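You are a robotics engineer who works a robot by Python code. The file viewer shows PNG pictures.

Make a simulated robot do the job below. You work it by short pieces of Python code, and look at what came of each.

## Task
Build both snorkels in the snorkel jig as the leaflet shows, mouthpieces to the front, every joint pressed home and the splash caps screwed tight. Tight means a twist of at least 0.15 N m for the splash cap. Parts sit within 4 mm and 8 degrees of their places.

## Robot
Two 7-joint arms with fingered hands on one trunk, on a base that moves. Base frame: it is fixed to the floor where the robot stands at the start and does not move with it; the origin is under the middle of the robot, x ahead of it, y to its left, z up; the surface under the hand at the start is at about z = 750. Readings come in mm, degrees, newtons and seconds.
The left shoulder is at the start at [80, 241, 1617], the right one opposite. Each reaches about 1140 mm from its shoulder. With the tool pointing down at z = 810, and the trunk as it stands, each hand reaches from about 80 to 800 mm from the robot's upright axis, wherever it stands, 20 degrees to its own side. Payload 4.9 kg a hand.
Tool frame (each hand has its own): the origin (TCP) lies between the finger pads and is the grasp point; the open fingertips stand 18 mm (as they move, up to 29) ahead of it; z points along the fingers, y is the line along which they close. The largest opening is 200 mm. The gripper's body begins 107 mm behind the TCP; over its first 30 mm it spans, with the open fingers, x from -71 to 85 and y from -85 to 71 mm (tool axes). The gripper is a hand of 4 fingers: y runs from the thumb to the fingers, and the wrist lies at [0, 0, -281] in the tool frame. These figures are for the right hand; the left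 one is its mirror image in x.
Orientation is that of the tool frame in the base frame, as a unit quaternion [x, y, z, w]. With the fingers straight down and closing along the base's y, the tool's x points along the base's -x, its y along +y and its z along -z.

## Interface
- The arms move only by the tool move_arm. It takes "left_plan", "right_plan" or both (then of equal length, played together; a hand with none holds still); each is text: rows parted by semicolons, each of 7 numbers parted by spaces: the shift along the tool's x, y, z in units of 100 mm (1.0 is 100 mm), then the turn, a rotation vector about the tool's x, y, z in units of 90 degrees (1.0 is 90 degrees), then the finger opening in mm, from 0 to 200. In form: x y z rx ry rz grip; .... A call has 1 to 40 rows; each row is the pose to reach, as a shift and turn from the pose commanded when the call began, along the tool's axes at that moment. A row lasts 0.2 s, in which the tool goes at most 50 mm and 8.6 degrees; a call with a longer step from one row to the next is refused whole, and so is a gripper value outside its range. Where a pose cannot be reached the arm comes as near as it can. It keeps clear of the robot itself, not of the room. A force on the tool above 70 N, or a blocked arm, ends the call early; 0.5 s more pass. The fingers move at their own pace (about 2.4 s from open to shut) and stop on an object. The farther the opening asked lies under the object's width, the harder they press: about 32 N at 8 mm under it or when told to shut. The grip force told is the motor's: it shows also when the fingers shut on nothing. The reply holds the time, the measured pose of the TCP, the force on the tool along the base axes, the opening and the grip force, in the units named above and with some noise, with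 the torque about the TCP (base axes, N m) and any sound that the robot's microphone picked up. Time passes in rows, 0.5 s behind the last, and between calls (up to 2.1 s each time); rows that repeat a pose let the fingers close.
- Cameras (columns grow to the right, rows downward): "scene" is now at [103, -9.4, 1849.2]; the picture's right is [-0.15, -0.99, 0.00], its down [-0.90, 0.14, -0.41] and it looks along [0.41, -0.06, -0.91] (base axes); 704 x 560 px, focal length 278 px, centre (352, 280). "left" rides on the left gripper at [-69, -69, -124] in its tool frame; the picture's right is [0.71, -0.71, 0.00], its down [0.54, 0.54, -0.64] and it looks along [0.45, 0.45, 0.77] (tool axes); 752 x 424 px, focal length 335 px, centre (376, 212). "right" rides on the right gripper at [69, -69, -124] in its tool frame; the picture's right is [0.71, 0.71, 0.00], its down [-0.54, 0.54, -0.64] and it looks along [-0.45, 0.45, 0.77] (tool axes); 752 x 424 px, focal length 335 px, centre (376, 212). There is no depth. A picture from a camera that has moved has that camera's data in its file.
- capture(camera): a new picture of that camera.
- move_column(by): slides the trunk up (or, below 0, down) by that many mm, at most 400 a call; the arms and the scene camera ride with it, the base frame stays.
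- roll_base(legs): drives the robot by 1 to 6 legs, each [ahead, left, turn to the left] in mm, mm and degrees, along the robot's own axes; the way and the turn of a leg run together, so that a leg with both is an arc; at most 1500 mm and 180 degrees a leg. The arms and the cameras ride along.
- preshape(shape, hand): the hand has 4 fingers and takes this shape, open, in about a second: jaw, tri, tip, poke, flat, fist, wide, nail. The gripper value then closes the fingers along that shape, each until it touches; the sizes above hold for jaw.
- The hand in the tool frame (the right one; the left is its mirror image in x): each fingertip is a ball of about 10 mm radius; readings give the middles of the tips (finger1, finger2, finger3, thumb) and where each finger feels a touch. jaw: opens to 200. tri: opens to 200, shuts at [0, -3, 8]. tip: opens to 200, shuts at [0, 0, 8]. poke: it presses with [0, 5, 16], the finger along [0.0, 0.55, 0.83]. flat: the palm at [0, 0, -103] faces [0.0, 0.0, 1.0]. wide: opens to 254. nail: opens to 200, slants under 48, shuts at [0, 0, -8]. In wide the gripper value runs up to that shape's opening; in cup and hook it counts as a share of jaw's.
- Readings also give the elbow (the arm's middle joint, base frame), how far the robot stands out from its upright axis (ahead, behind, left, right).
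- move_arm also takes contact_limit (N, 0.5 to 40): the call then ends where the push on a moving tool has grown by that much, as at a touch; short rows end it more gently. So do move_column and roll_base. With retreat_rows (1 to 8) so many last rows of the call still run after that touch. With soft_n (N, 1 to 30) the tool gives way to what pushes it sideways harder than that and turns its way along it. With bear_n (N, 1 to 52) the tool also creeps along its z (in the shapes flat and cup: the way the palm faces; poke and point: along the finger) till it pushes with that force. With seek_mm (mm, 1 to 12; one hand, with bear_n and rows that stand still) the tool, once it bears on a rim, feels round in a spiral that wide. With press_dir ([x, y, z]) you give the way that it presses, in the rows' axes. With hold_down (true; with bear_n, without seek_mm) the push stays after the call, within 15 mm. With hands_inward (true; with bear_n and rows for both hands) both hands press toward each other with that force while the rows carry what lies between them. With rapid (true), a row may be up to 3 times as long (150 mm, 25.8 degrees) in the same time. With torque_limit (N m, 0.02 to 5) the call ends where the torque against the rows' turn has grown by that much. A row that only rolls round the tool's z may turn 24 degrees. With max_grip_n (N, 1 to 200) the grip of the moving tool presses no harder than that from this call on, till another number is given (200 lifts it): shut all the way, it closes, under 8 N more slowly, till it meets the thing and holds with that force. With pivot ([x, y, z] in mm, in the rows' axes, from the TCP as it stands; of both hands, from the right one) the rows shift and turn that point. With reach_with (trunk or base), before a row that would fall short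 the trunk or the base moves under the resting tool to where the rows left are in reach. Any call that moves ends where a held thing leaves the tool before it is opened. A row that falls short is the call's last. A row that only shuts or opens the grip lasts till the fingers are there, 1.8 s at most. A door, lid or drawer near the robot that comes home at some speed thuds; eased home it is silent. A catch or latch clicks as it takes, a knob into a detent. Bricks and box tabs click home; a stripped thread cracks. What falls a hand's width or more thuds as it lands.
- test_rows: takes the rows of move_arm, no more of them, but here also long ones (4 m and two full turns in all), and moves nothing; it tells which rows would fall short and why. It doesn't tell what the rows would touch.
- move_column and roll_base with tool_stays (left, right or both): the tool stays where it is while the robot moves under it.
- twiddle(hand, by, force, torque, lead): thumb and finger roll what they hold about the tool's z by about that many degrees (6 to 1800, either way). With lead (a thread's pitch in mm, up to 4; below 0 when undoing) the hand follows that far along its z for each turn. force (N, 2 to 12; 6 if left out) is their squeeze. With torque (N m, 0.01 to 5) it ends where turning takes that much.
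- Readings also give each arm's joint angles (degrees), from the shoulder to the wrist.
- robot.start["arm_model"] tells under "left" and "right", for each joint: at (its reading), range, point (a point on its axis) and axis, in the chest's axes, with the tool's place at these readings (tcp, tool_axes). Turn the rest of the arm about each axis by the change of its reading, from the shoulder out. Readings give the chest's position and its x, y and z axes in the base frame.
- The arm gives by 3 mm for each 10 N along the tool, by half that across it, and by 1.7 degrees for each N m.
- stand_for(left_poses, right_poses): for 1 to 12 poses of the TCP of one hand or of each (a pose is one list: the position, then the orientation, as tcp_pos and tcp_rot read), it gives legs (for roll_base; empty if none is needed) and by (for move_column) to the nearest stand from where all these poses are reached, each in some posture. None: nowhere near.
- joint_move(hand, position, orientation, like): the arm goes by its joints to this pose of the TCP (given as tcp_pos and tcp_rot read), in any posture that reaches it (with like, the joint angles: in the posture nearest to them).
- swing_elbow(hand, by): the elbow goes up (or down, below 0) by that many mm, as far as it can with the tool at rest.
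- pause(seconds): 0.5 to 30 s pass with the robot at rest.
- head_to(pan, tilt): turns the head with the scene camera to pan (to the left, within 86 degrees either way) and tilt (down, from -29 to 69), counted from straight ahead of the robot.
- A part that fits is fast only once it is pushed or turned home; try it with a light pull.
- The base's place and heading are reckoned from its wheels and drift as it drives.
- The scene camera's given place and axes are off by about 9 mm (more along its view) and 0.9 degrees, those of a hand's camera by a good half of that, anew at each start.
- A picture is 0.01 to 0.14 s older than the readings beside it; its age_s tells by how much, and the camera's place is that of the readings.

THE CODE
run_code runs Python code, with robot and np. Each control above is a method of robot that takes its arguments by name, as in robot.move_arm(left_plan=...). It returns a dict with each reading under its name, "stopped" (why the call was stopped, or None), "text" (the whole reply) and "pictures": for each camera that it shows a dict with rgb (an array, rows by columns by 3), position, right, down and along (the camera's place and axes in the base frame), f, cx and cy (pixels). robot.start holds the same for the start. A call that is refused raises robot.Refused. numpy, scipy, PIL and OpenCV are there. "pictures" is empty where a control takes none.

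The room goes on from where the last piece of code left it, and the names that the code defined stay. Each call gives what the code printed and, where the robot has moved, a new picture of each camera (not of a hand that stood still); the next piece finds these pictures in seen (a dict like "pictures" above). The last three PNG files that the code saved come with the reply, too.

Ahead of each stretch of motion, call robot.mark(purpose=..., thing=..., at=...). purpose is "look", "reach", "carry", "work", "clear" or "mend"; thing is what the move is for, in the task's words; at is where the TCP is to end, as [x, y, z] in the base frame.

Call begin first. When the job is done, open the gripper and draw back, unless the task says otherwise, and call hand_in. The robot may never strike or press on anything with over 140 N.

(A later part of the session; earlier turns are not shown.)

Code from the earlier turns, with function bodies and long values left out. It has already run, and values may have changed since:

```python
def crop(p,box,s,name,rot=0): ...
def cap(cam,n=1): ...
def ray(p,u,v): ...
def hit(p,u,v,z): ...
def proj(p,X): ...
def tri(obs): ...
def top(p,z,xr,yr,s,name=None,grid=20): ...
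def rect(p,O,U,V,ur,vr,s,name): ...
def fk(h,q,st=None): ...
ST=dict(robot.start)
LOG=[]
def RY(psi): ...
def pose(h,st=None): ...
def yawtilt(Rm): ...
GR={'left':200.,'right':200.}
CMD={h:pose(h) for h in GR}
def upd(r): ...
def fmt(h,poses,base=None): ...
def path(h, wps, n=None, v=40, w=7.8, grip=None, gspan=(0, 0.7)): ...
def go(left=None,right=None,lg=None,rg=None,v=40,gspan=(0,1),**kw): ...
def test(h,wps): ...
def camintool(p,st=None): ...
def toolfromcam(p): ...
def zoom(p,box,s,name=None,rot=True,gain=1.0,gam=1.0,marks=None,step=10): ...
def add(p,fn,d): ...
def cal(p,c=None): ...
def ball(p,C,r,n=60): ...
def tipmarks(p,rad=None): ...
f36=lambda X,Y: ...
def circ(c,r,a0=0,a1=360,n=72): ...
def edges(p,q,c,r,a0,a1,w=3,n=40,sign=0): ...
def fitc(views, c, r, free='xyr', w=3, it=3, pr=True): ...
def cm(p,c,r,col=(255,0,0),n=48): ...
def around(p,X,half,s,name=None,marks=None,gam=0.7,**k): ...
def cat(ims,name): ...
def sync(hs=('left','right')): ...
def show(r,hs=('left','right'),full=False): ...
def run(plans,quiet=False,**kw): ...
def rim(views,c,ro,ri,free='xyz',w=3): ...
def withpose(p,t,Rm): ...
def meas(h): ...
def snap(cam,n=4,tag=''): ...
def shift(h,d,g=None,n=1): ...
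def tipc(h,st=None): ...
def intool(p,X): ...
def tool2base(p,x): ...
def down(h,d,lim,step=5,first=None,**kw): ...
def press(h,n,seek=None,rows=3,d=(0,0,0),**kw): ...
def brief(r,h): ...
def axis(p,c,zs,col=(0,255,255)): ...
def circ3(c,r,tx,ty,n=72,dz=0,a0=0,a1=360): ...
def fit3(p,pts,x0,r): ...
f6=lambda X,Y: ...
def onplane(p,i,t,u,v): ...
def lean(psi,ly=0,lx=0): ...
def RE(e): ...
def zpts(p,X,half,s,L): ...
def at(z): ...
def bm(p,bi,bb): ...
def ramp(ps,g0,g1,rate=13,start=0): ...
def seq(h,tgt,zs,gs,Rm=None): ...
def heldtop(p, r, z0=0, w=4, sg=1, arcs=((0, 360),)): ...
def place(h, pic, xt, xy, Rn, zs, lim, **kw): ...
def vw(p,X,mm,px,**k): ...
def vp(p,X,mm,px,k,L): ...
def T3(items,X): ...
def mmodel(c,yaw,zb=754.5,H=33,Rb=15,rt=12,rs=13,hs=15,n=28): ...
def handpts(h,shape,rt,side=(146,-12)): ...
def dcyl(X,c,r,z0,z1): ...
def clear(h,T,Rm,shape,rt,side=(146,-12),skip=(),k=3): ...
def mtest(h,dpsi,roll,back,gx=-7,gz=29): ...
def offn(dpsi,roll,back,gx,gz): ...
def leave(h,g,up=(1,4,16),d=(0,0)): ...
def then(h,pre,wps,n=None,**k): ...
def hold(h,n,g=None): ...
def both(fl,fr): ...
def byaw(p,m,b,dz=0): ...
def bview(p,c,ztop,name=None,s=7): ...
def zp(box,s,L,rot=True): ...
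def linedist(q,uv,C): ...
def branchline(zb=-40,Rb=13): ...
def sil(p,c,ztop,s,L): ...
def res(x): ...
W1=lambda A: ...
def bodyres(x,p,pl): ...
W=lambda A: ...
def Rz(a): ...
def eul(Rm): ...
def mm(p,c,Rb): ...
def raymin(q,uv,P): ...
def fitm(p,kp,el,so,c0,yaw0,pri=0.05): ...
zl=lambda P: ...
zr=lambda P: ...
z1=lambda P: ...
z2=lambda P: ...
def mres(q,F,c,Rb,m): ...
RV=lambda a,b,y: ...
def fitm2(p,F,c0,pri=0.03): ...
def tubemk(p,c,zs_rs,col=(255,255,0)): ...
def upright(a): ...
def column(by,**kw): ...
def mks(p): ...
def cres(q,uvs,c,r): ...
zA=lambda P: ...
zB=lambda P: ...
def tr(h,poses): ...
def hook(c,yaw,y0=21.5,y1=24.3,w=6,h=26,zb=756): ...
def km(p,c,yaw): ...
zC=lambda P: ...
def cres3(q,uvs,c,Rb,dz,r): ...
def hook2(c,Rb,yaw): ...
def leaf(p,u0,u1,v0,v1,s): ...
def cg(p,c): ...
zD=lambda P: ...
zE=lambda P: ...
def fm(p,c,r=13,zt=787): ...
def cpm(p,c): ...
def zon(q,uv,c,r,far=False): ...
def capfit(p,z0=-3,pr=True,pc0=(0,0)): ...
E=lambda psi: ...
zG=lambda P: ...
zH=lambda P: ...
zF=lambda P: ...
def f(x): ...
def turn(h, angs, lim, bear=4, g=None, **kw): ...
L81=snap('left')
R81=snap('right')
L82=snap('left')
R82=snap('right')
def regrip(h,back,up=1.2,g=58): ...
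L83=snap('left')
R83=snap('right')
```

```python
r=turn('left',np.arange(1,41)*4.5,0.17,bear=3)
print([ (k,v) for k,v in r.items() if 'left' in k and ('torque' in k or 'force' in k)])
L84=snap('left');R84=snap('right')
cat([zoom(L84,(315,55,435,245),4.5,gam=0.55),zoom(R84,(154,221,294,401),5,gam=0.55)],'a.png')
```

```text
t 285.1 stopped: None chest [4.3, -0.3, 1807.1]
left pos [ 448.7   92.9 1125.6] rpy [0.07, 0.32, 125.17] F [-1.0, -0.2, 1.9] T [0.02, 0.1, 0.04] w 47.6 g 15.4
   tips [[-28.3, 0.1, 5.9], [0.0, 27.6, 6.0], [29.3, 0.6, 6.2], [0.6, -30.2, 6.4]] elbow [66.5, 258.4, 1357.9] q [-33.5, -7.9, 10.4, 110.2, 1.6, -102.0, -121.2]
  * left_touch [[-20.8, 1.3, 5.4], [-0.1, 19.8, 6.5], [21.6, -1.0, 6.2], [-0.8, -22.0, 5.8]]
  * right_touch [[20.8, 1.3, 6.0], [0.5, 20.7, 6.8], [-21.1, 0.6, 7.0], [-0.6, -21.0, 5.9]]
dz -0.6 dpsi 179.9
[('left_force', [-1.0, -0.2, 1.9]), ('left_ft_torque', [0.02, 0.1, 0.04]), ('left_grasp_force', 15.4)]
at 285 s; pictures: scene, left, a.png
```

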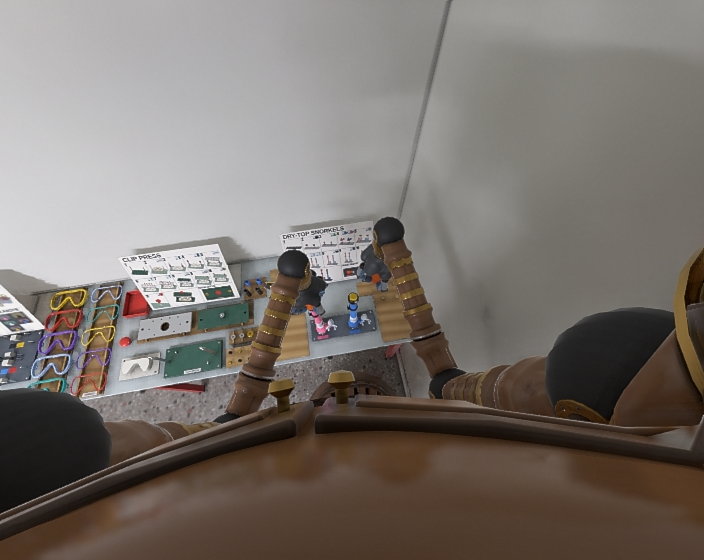

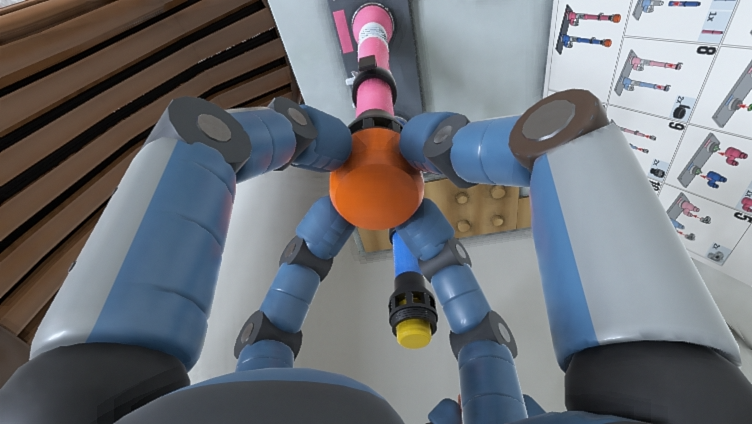

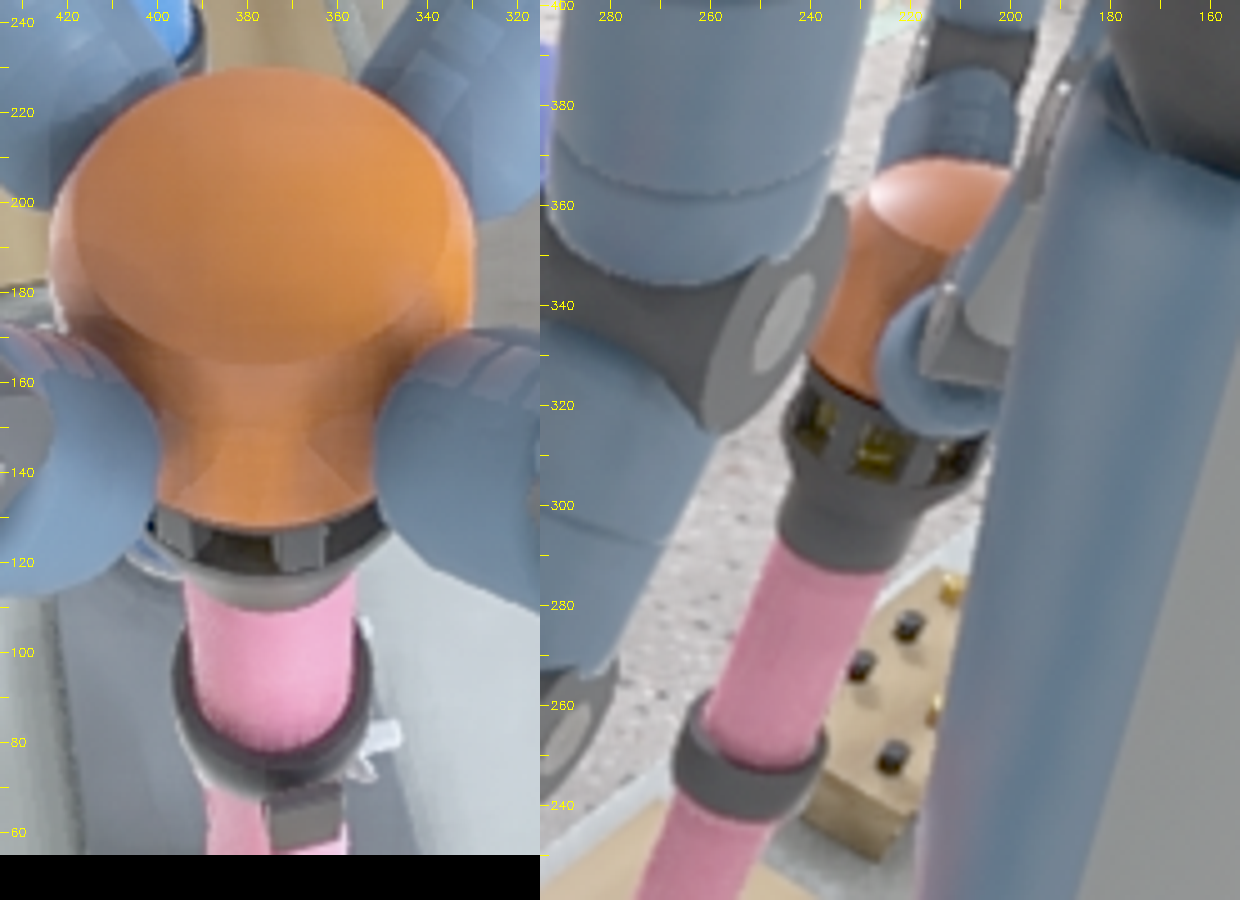

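```python
r=turn('left',np.arange(1,13)*4.0,0.17,bear=3)
L85=snap('left');R85=snap('right')
cat([zoom(L85,(315,55,435,245),4.5,gam=0.55),zoom(R85,(194,281,264,381),9,gam=0.55),zoom(R82,(194,281,264,381),9,gam=0.55)],'a.png')
```

```text
t 288.0 stopped: None chest [4.1, 0.1, 1807.1]
left pos [ 448.4   92.6 1124.5] rpy [-0.26, 0.26, 77.2] F [-0.3, 0.5, 2.0] T [0.03, 0.03, 0.02] w 47.5 g 15.9
   tips [[-28.3, 0.1, 5.9], [0.0, 27.6, 6.0], [28.6, 0.1, 4.5], [-0.6, -29.1, 5.8]] elbow [67.2, 260.7, 1358.5] q [-37.0, -8.0, 13.4, 110.2, 2.1, -101.9, -168.6]
  * left_touch [[-20.5, 1.6, 6.4], [0.7, 20.2, 6.4], [21.8, -0.9, 5.0], [-1.3, -22.5, 6.4]]
  * right_touch [[20.7, 1.5, 6.3], [-0.1, 21.0, 6.7], [-21.0, 1.3, 7.1], [0.2, -21.2, 5.8]]
dz -1.1 dpsi 48.0
at 288 s; pictures: scene, left, a.png
```

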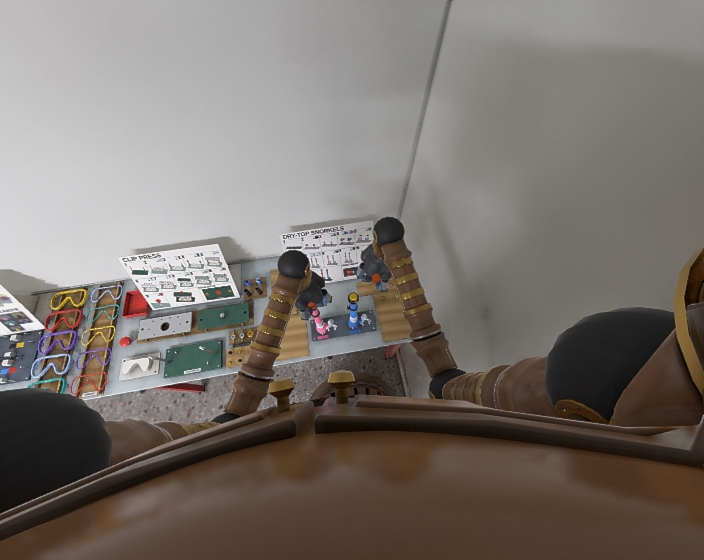

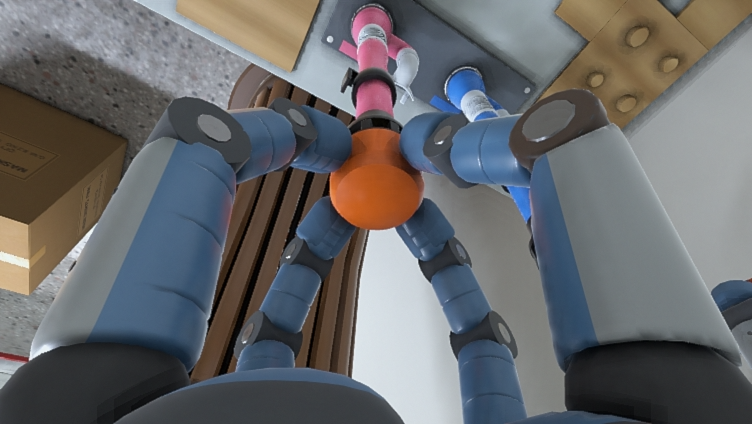

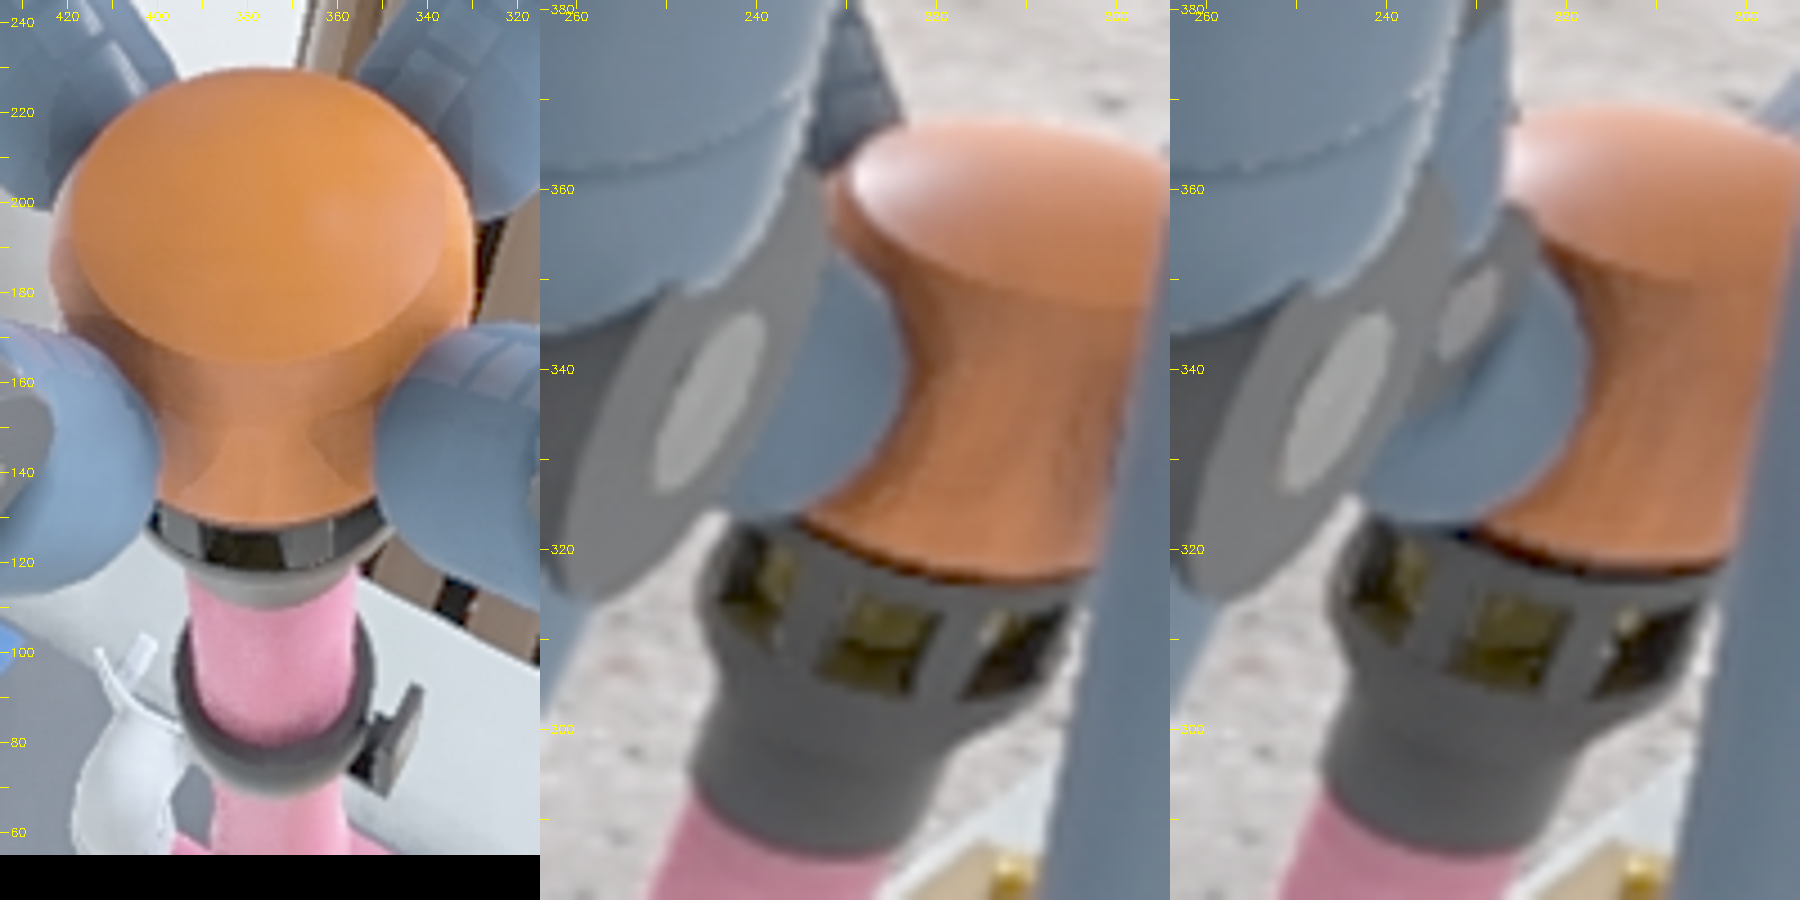

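```python
r=regrip('left',280,up=1.0)
r=turn('left',np.arange(1,41)*5.0,0.17,bear=3)
L86=snap('left');R86=snap('right')
cat([zoom(L86,(315,55,435,245),4.5,gam=0.55),zoom(R86,(194,281,264,381),9,gam=0.55)],'a.png')
```

```text
t 294.2 stopped: None chest [4.8, 0.0, 1807.1]
left pos [ 447.9   93.  1123.4] rpy [-0.41, 0.06, -2.83] F [0.0, -0.6, -0.2] T [0.0, 0.05, 0.0] w 43.8 g 15.9
   tips [[-29.4, -0.2, 7.1], [0.6, 27.8, 7.2], [27.6, 0.1, 7.5], [-0.6, -29.3, 7.1]] elbow [58.8, 237.4, 1360.5] q [-11.9, -7.8, -8.8, 110.0, -0.8, -102.0, 107.5]
  * left_mean force [-0.14, -0.09, 0.22]
  * left_touch [[-22.9, -1.1, 6.9], [-0.8, 21.1, 6.6], [20.8, -0.2, 6.8], [0.1, -22.3, 7.0]]
  * right_mean force [-0.03, -0.09, -0.24]
  * right_touch [[21.0, 1.1, 5.9], [0.0, 20.5, 6.8], [-21.1, 1.2, 6.2], [0.8, -21.3, 6.5]]
t 302.8 stopped: None chest [3.2, -1.6, 1806.9]
left pos [ 447.5   92.3 1121.7] rpy [0.09, 0.24, 157.25] F [-0.2, -0.2, 1.3] T [0.01, -0.01, 0.03] w 45.0 g 16.0
   tips [[-28.9, -0.5, 5.3], [0.1, 28.4, 5.0], [27.6, 0.1, 7.5], [-0.6, -29.3, 7.1]] elbow [62.6, 253.8, 1358.4] q [-26.4, -7.8, 3.9, 109.8, 0.6, -101.6, -90.1]
  * left_touch [[-22.7, -1.6, 5.5], [-1.5, 21.5, 5.4], [20.9, 1.2, 6.2], [1.5, -23.4, 6.9]]
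  * right_touch [[21.2, 1.4, 6.0], [0.1, 20.6, 6.8], [-20.8, 1.0, 6.0], [-0.8, -20.6, 6.9]]
dz -1.7 dpsi 199.9
at 303 s; pictures: scene, left, a.png
```

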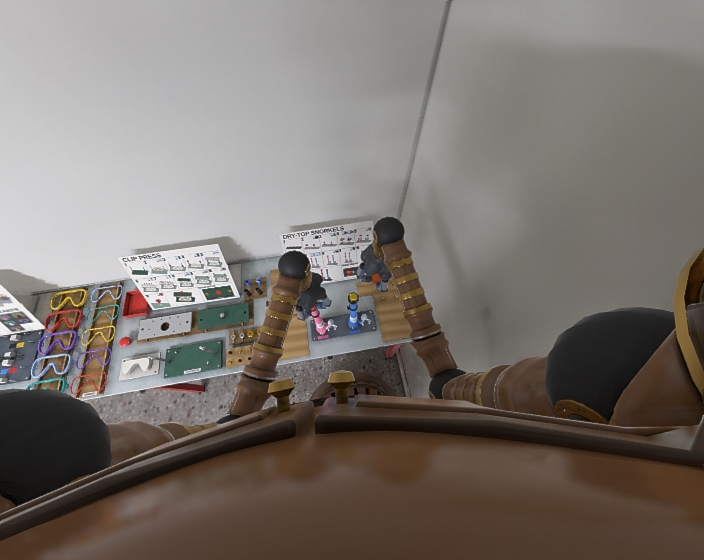

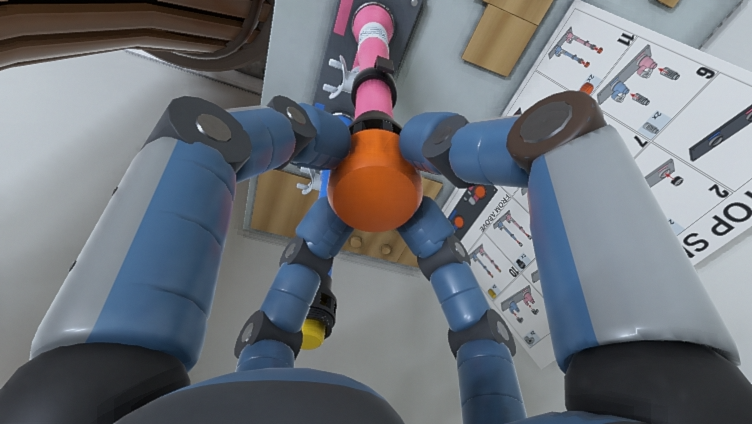

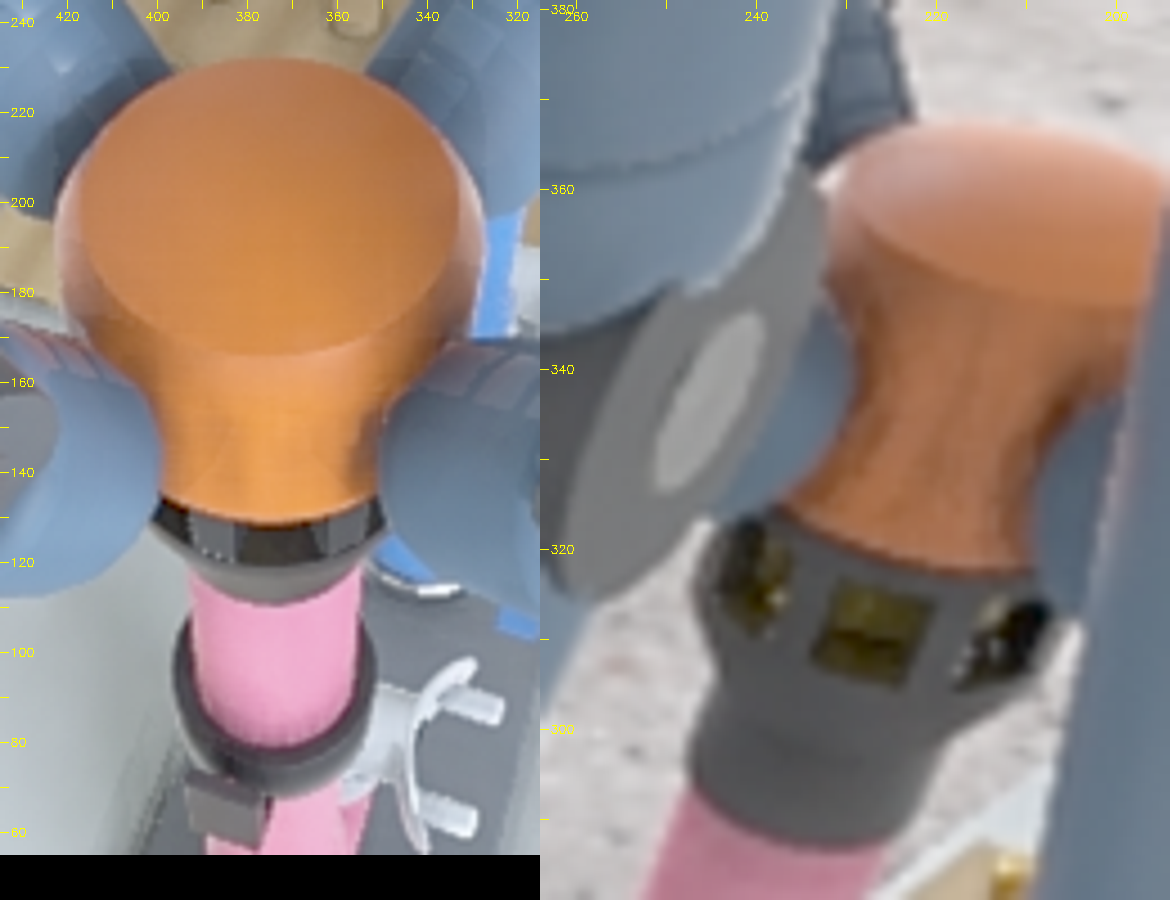

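```python
r=turn('left',np.arange(1,26)*3.0,0.17,bear=3)
L87=snap('left');R87=snap('right')
cat([zoom(L87,(315,55,435,245),4.5,gam=0.55),zoom(R87,(194,281,264,381),9,gam=0.55)],'a.png')
```

```text
t 308.4 stopped: None chest [3.5, -1.6, 1806.9]
left pos [ 447.3   92.6 1121. ] rpy [-0.36, 0.23, 82.18] F [0.1, 0.2, 2.5] T [0.0, 0.03, 0.06] w 45.0 g 16.6
   tips [[-28.9, -0.5, 5.3], [0.0, 27.8, 8.0], [27.6, 0.1, 7.5], [-0.6, -29.3, 7.1]] elbow [68.5, 259.0, 1358.3] q [-31.9, -8.0, 8.8, 109.8, 1.3, -101.4, -164.3]
  * left_touch [[-21.3, -1.8, 6.0], [-2.1, 20.4, 6.7], [21.7, 1.4, 7.3], [1.3, -23.3, 6.6]]
  * right_touch [[20.9, 1.1, 6.0], [1.0, 20.9, 7.5], [-20.6, 0.9, 7.1], [0.5, -21.2, 5.3]]
dz -0.7 dpsi 75.1
at 308 s; pictures: scene, left, a.png
```

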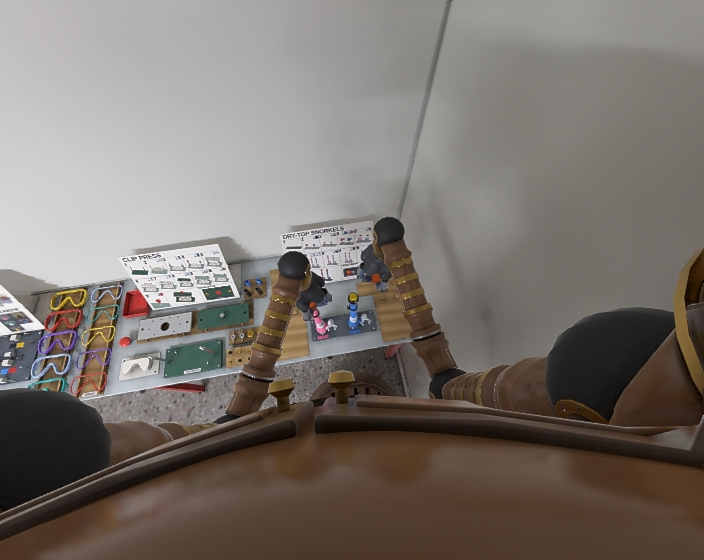

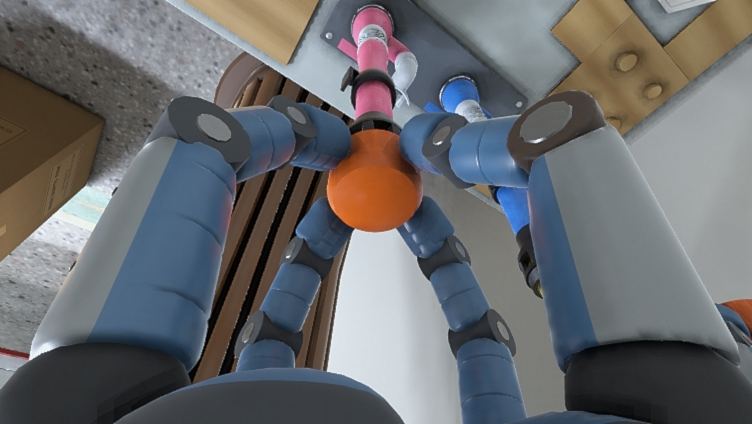

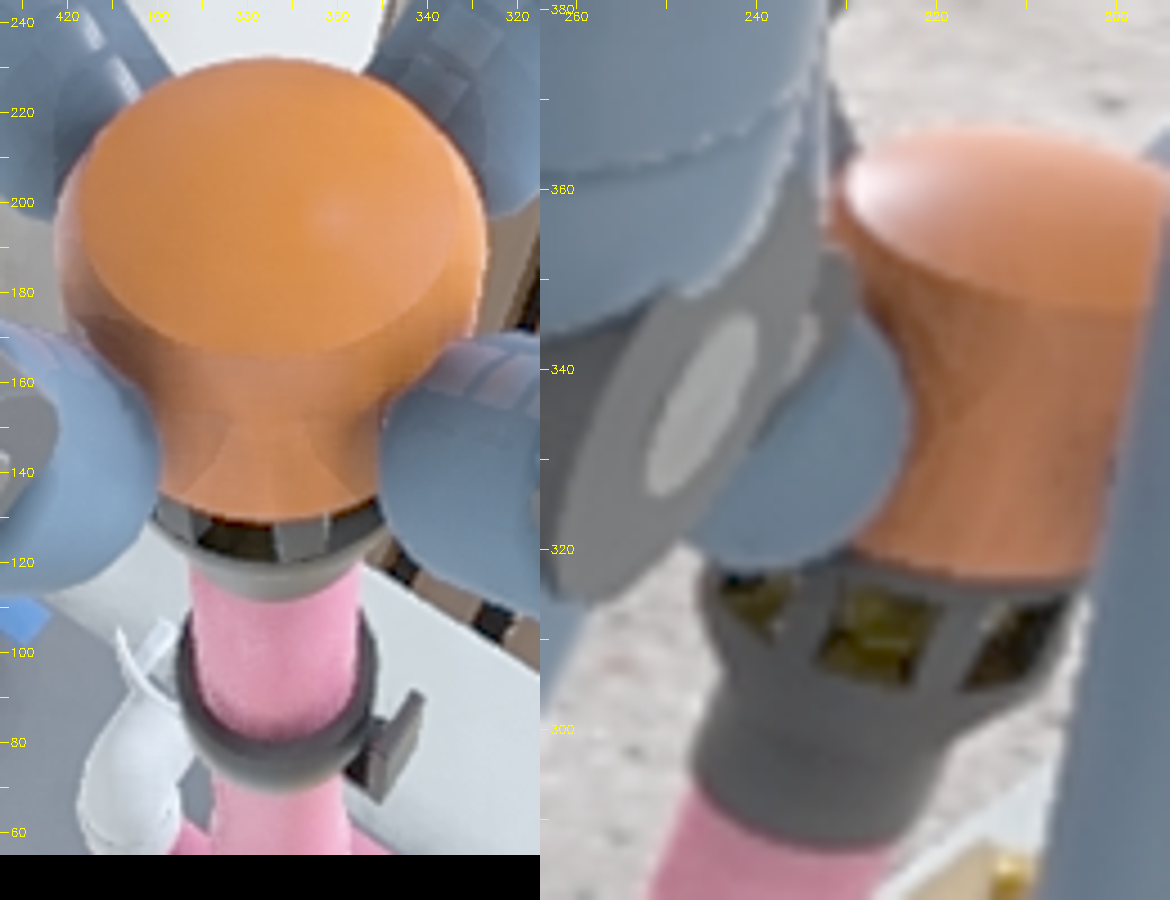

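```python
r=regrip('left',240,up=1.6)
r=turn('left',np.arange(1,41)*4.0,0.17,bear=3)
L88=snap('left');R88=snap('right')
cat([zoom(L88,(315,55,435,245),4.5,gam=0.55),zoom(R88,(194,281,264,381),9,gam=0.55)],'a.png')
```

```text
t 313.8 stopped: None chest [5.2, 0.3, 1807.4]
left pos [ 448.6   92.5 1120.6] rpy [-0.26, -0.21, -37.77] F [0.0, -0.3, 0.7] T [-0.02, 0.0, 0.02] w 47.1 g 15.6
   tips [[-28.9, -0.5, 5.3], [-0.4, 28.1, 6.0], [28.4, -0.3, 5.6], [0.1, -28.7, 6.4]] elbow [56.3, 238.5, 1359.8] q [-11.0, -7.9, -9.6, 109.6, -1.1, -101.6, 72.5]
  * left_mean force [-0.05, -0.02, -0.07]
  * left_touch [[-22.0, -0.6, 5.7], [-2.6, 21.8, 6.1], [21.8, 1.1, 6.1], [1.7, -22.1, 5.7]]
  * right_mean force [0.17, -0.08, -0.33]
  * right_touch [[21.8, 1.6, 5.9], [-0.6, 20.9, 7.6], [-20.5, 1.7, 7.6], [-0.8, -20.9, 6.1]]
t 322.3 stopped: None chest [4.7, 0.2, 1807.4]
left pos [ 448.5   92.3 1118.8] rpy [0.35, 0.03, 162.34] F [0.5, 0.8, 4.9] T [0.03, 0.01, 0.01] w 46.9 g 16.0
   tips [[-28.9, -0.5, 5.3], [-0.3, 29.6, 4.7], [28.4, -0.3, 5.6], [0.1, -28.7, 6.4]] elbow [62.1, 249.7, 1357.9] q [-23.0, -7.8, 1.0, 109.4, 0.5, -101.4, -85.6]
  * left_touch [[-22.5, -0.5, 5.5], [-0.7, 22.0, 6.1], [22.8, 1.3, 5.6], [1.3, -22.3, 5.4]]
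  * right_touch [[22.2, 1.2, 5.7], [0.1, 20.8, 7.2], [-21.4, 1.1, 5.7], [-0.3, -20.8, 5.7]]
dz -1.8 dpsi 159.9
at 322 s; pictures: scene, left, a.png
```

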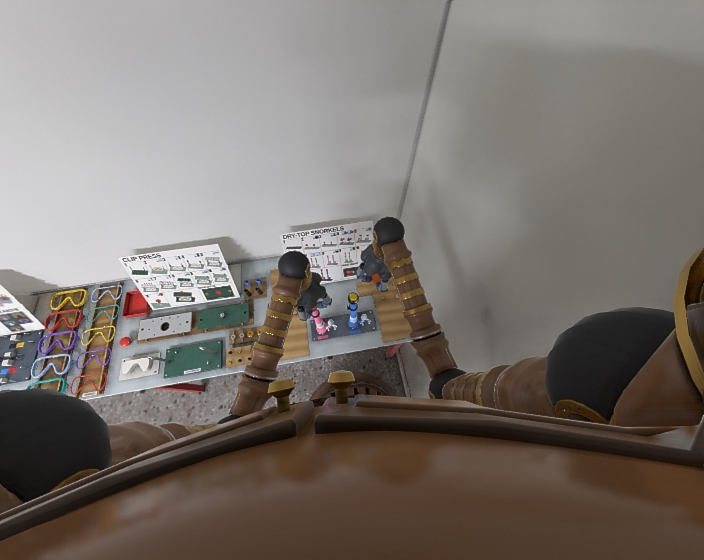

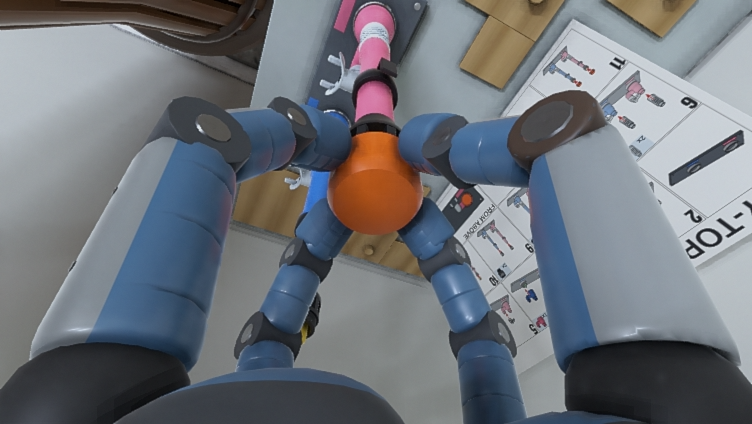

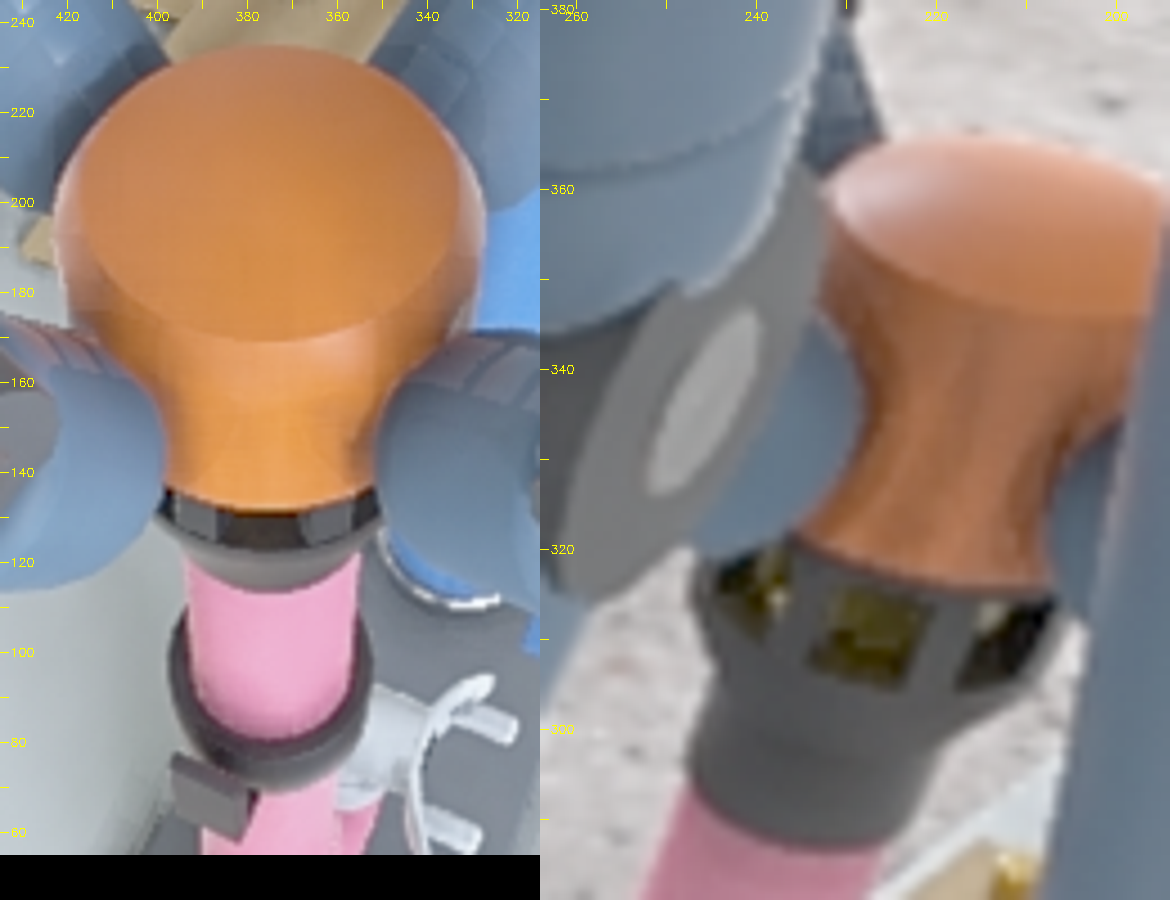

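```python
r=turn('left',np.arange(1,21)*4.0,0.17,bear=3)
L89=snap('left');R89=snap('right')
cat([zoom(L89,(315,55,435,245),4.5,gam=0.55),zoom(R89,(194,281,264,381),9,gam=0.55)],'a.png')
```

```text
t 326.8 stopped: None chest [5.0, 0.3, 1807.4]
left pos [ 447.4   92.8 1119.7] rpy [0.02, 0.09, 82.45] F [-0.4, 0.4, 1.4] T [0.06, 0.06, 0.14] w 46.4 g 16.2
   tips [[-28.9, -0.5, 5.3], [1.4, 27.8, 6.4], [29.6, -0.2, 6.1], [0.1, -28.7, 6.4]] elbow [62.8, 252.6, 1355.8] q [-29.1, -7.8, 6.3, 109.4, 0.9, -101.5, -164.4]
  * left_touch [[-21.7, -0.8, 6.4], [-1.1, 21.4, 5.7], [21.5, 0.7, 5.5], [1.3, -22.1, 6.3]]
  * right_touch [[21.3, 1.2, 6.3], [-0.2, 21.4, 6.9], [-21.0, 0.8, 6.9], [0.4, -21.2, 6.6]]
dz 0.8 dpsi 79.9
at 327 s; pictures: scene, left, a.png
```

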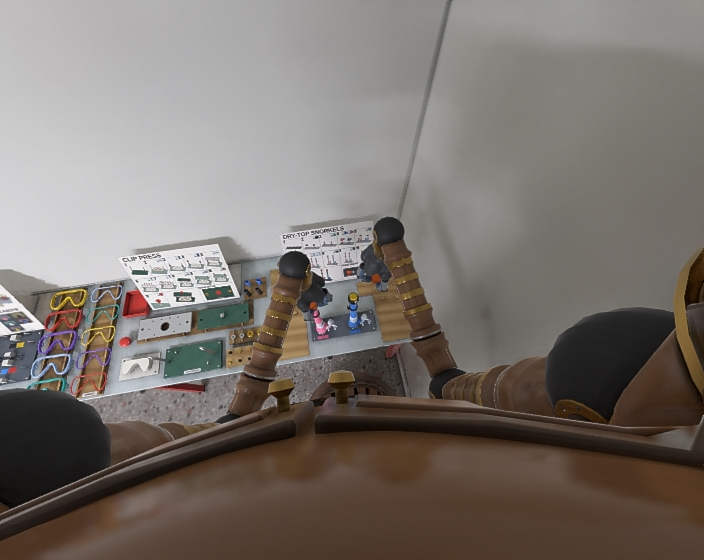

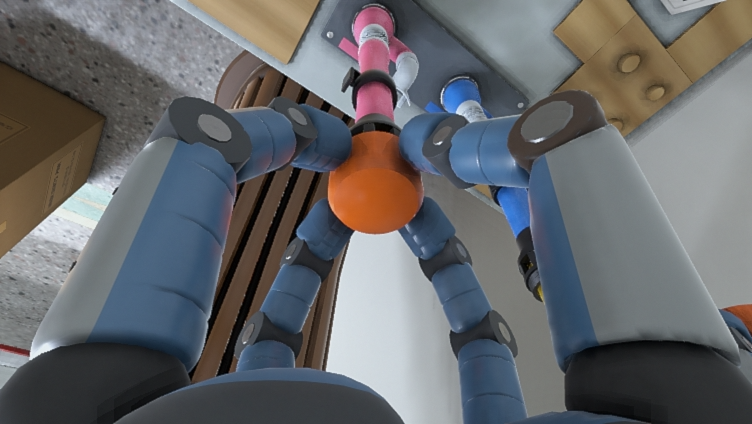

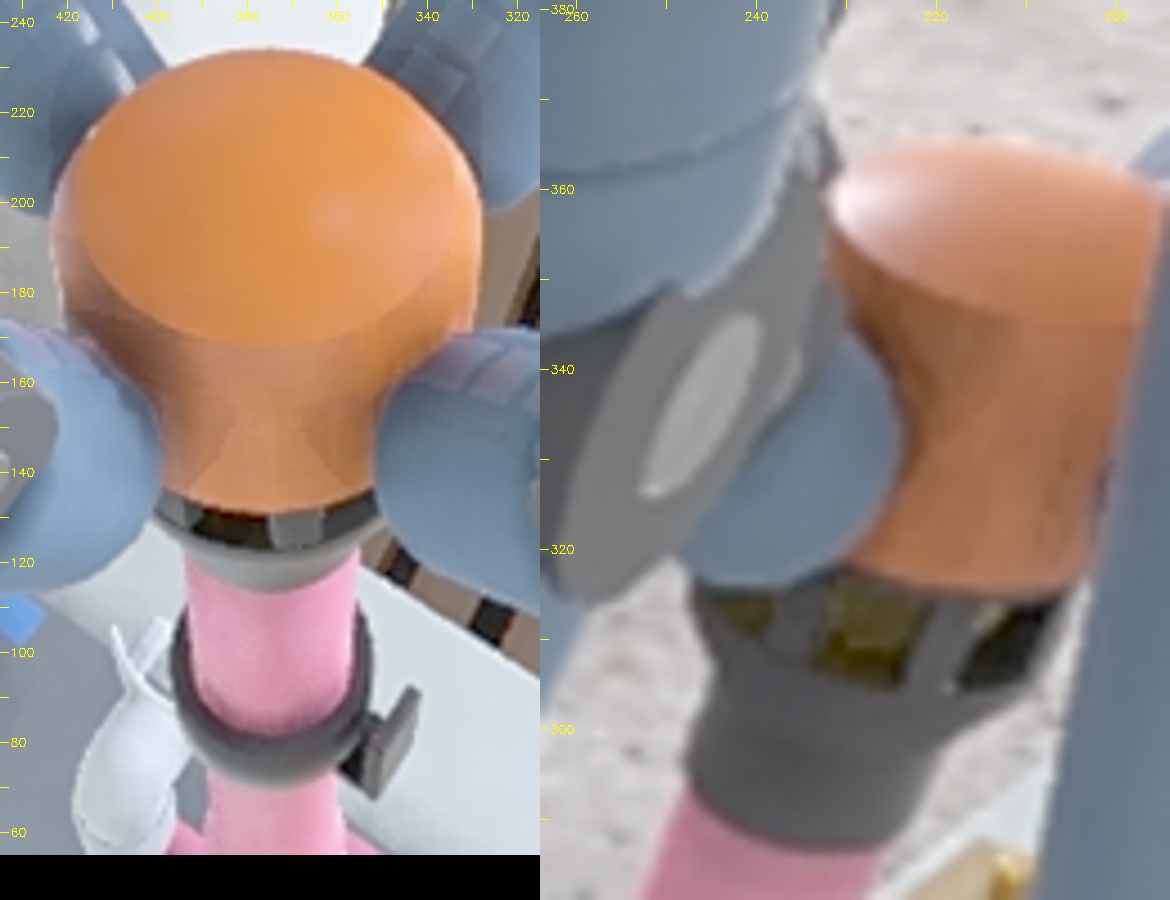

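```python
def tz(h,n=12):
    v=[robot.capture(camera=h).get(h+'_ft_torque') for i in range(n)]
    return None if v[0] is None else (np.mean(v,0).round(3),np.std(v,0).round(3))
print(tz('left'))
r=turn('left',[1.5,3,4.5,6],0.14,bear=3)
print(tz('left'))
```

```text
None
t 328.1 stopped: None chest [4.8, 0.3, 1807.4]
left pos [ 448.9   92.  1119.2] rpy [0.04, 0.04, 76.8] F [-0.2, 0.0, 1.7] T [0.01, 0.06, 0.2] w 46.3 g 16.1
   tips [[-28.6, -0.2, 5.8], [1.4, 27.8, 6.4], [29.6, -0.2, 6.1], [0.1, -28.7, 6.4]] elbow [67.3, 256.2, 1357.2] q [-29.6, -7.7, 6.7, 109.3, 0.9, -101.5, -170.1]
  * left_touch [[-21.7, -0.9, 5.8], [-0.9, 22.3, 5.8], [22.6, 0.2, 6.4], [0.7, -21.8, 5.7]]
  * right_touch [[21.3, 1.0, 6.3], [-0.1, 21.2, 6.8], [-21.7, 1.3, 7.1], [0.3, -21.6, 7.1]]
dz -0.5 dpsi 5.7
None
at 328 s; pictures: scene, left
```

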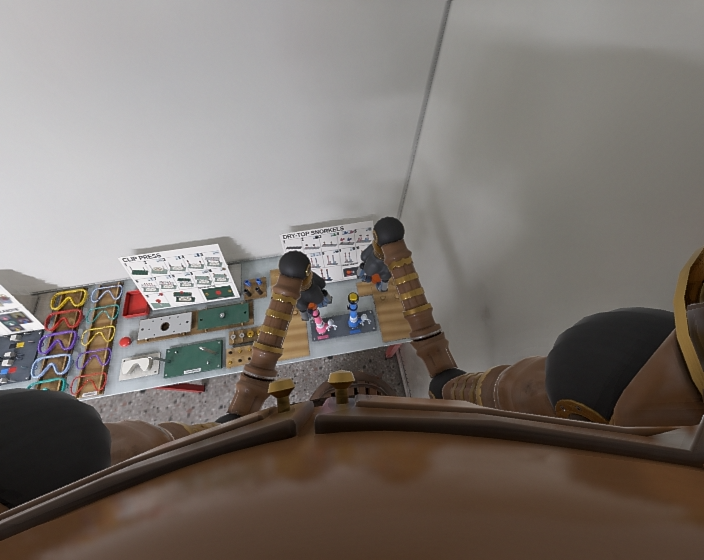

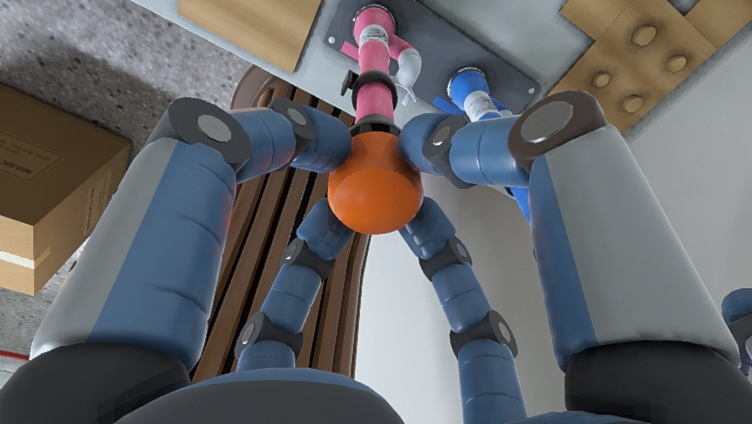

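```python
print(robot.test_rows(left_plan='; '.join('0 0 0 0 0 %.4f 0'%(a/90) for a in(1.5,3,4.5,6)))['text'][:500])
r=upd(robot.pause(seconds=0.5)) if False else None
print(ST['left_ft_torque'],[k for k in ST if 'joints allow' in k],ST.get('left_joints allow'))
print([l for l in LOG[-1]['text'].split('\n') if 'allow' in l])
```

```text
every row is in reach
left fingertips at the last pose, as now bent (base frame): [[458.0, 119.0, 1112.0], [422.0, 102.0, 1112.0], [440.0, 65.0, 1112.0], [476.0, 83.0, 1112.0]]
[0.01, 0.06, 0.2] ["left joints allow a turn about the tool's z of", "right joints allow a turn about the tool's z of"] None
["left joints allow a turn about the tool's z of: [0.0, -350.0]"]
at 328 s; pictures: scene
```

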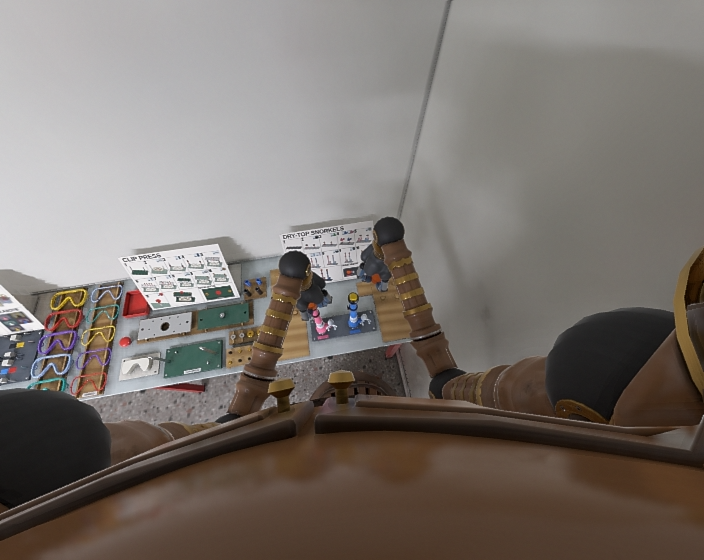

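```python
r=turn('left',[1.5,3,4.5,6],0.1,bear=3)
L90=snap('left');R90=snap('right')
cat([zoom(L90,(315,5,435,245),4,gam=0.55),zoom(R90,(194,281,264,381),9,gam=0.55)],'a.png')
```

```text
t 329.4 stopped: None chest [4.8, 0.7, 1807.5]
left pos [ 449.2   92.  1119. ] rpy [0.06, -0.09, 70.67] F [0.0, 0.5, 3.3] T [-0.01, 0.03, 0.29] w 46.8 g 15.7
   tips [[-28.7, -0.2, 6.1], [0.9, 27.7, 6.4], [29.6, -0.2, 6.1], [0.1, -28.7, 6.4]] elbow [75.7, 274.3, 1360.3] q [-49.3, -8.4, 23.9, 109.2, 3.4, -101.4, -173.0]
  * left_touch [[-21.6, -1.3, 6.1], [-1.2, 21.1, 6.5], [22.1, 1.2, 5.9], [0.9, -23.0, 5.9]]
  * right_touch [[22.4, 1.9, 5.9], [0.0, 21.9, 7.1], [-20.7, 0.7, 7.2], [-0.2, -21.0, 6.3]]
dz -0.2 dpsi 6.1
at 329 s; pictures: scene, left, a.png
```

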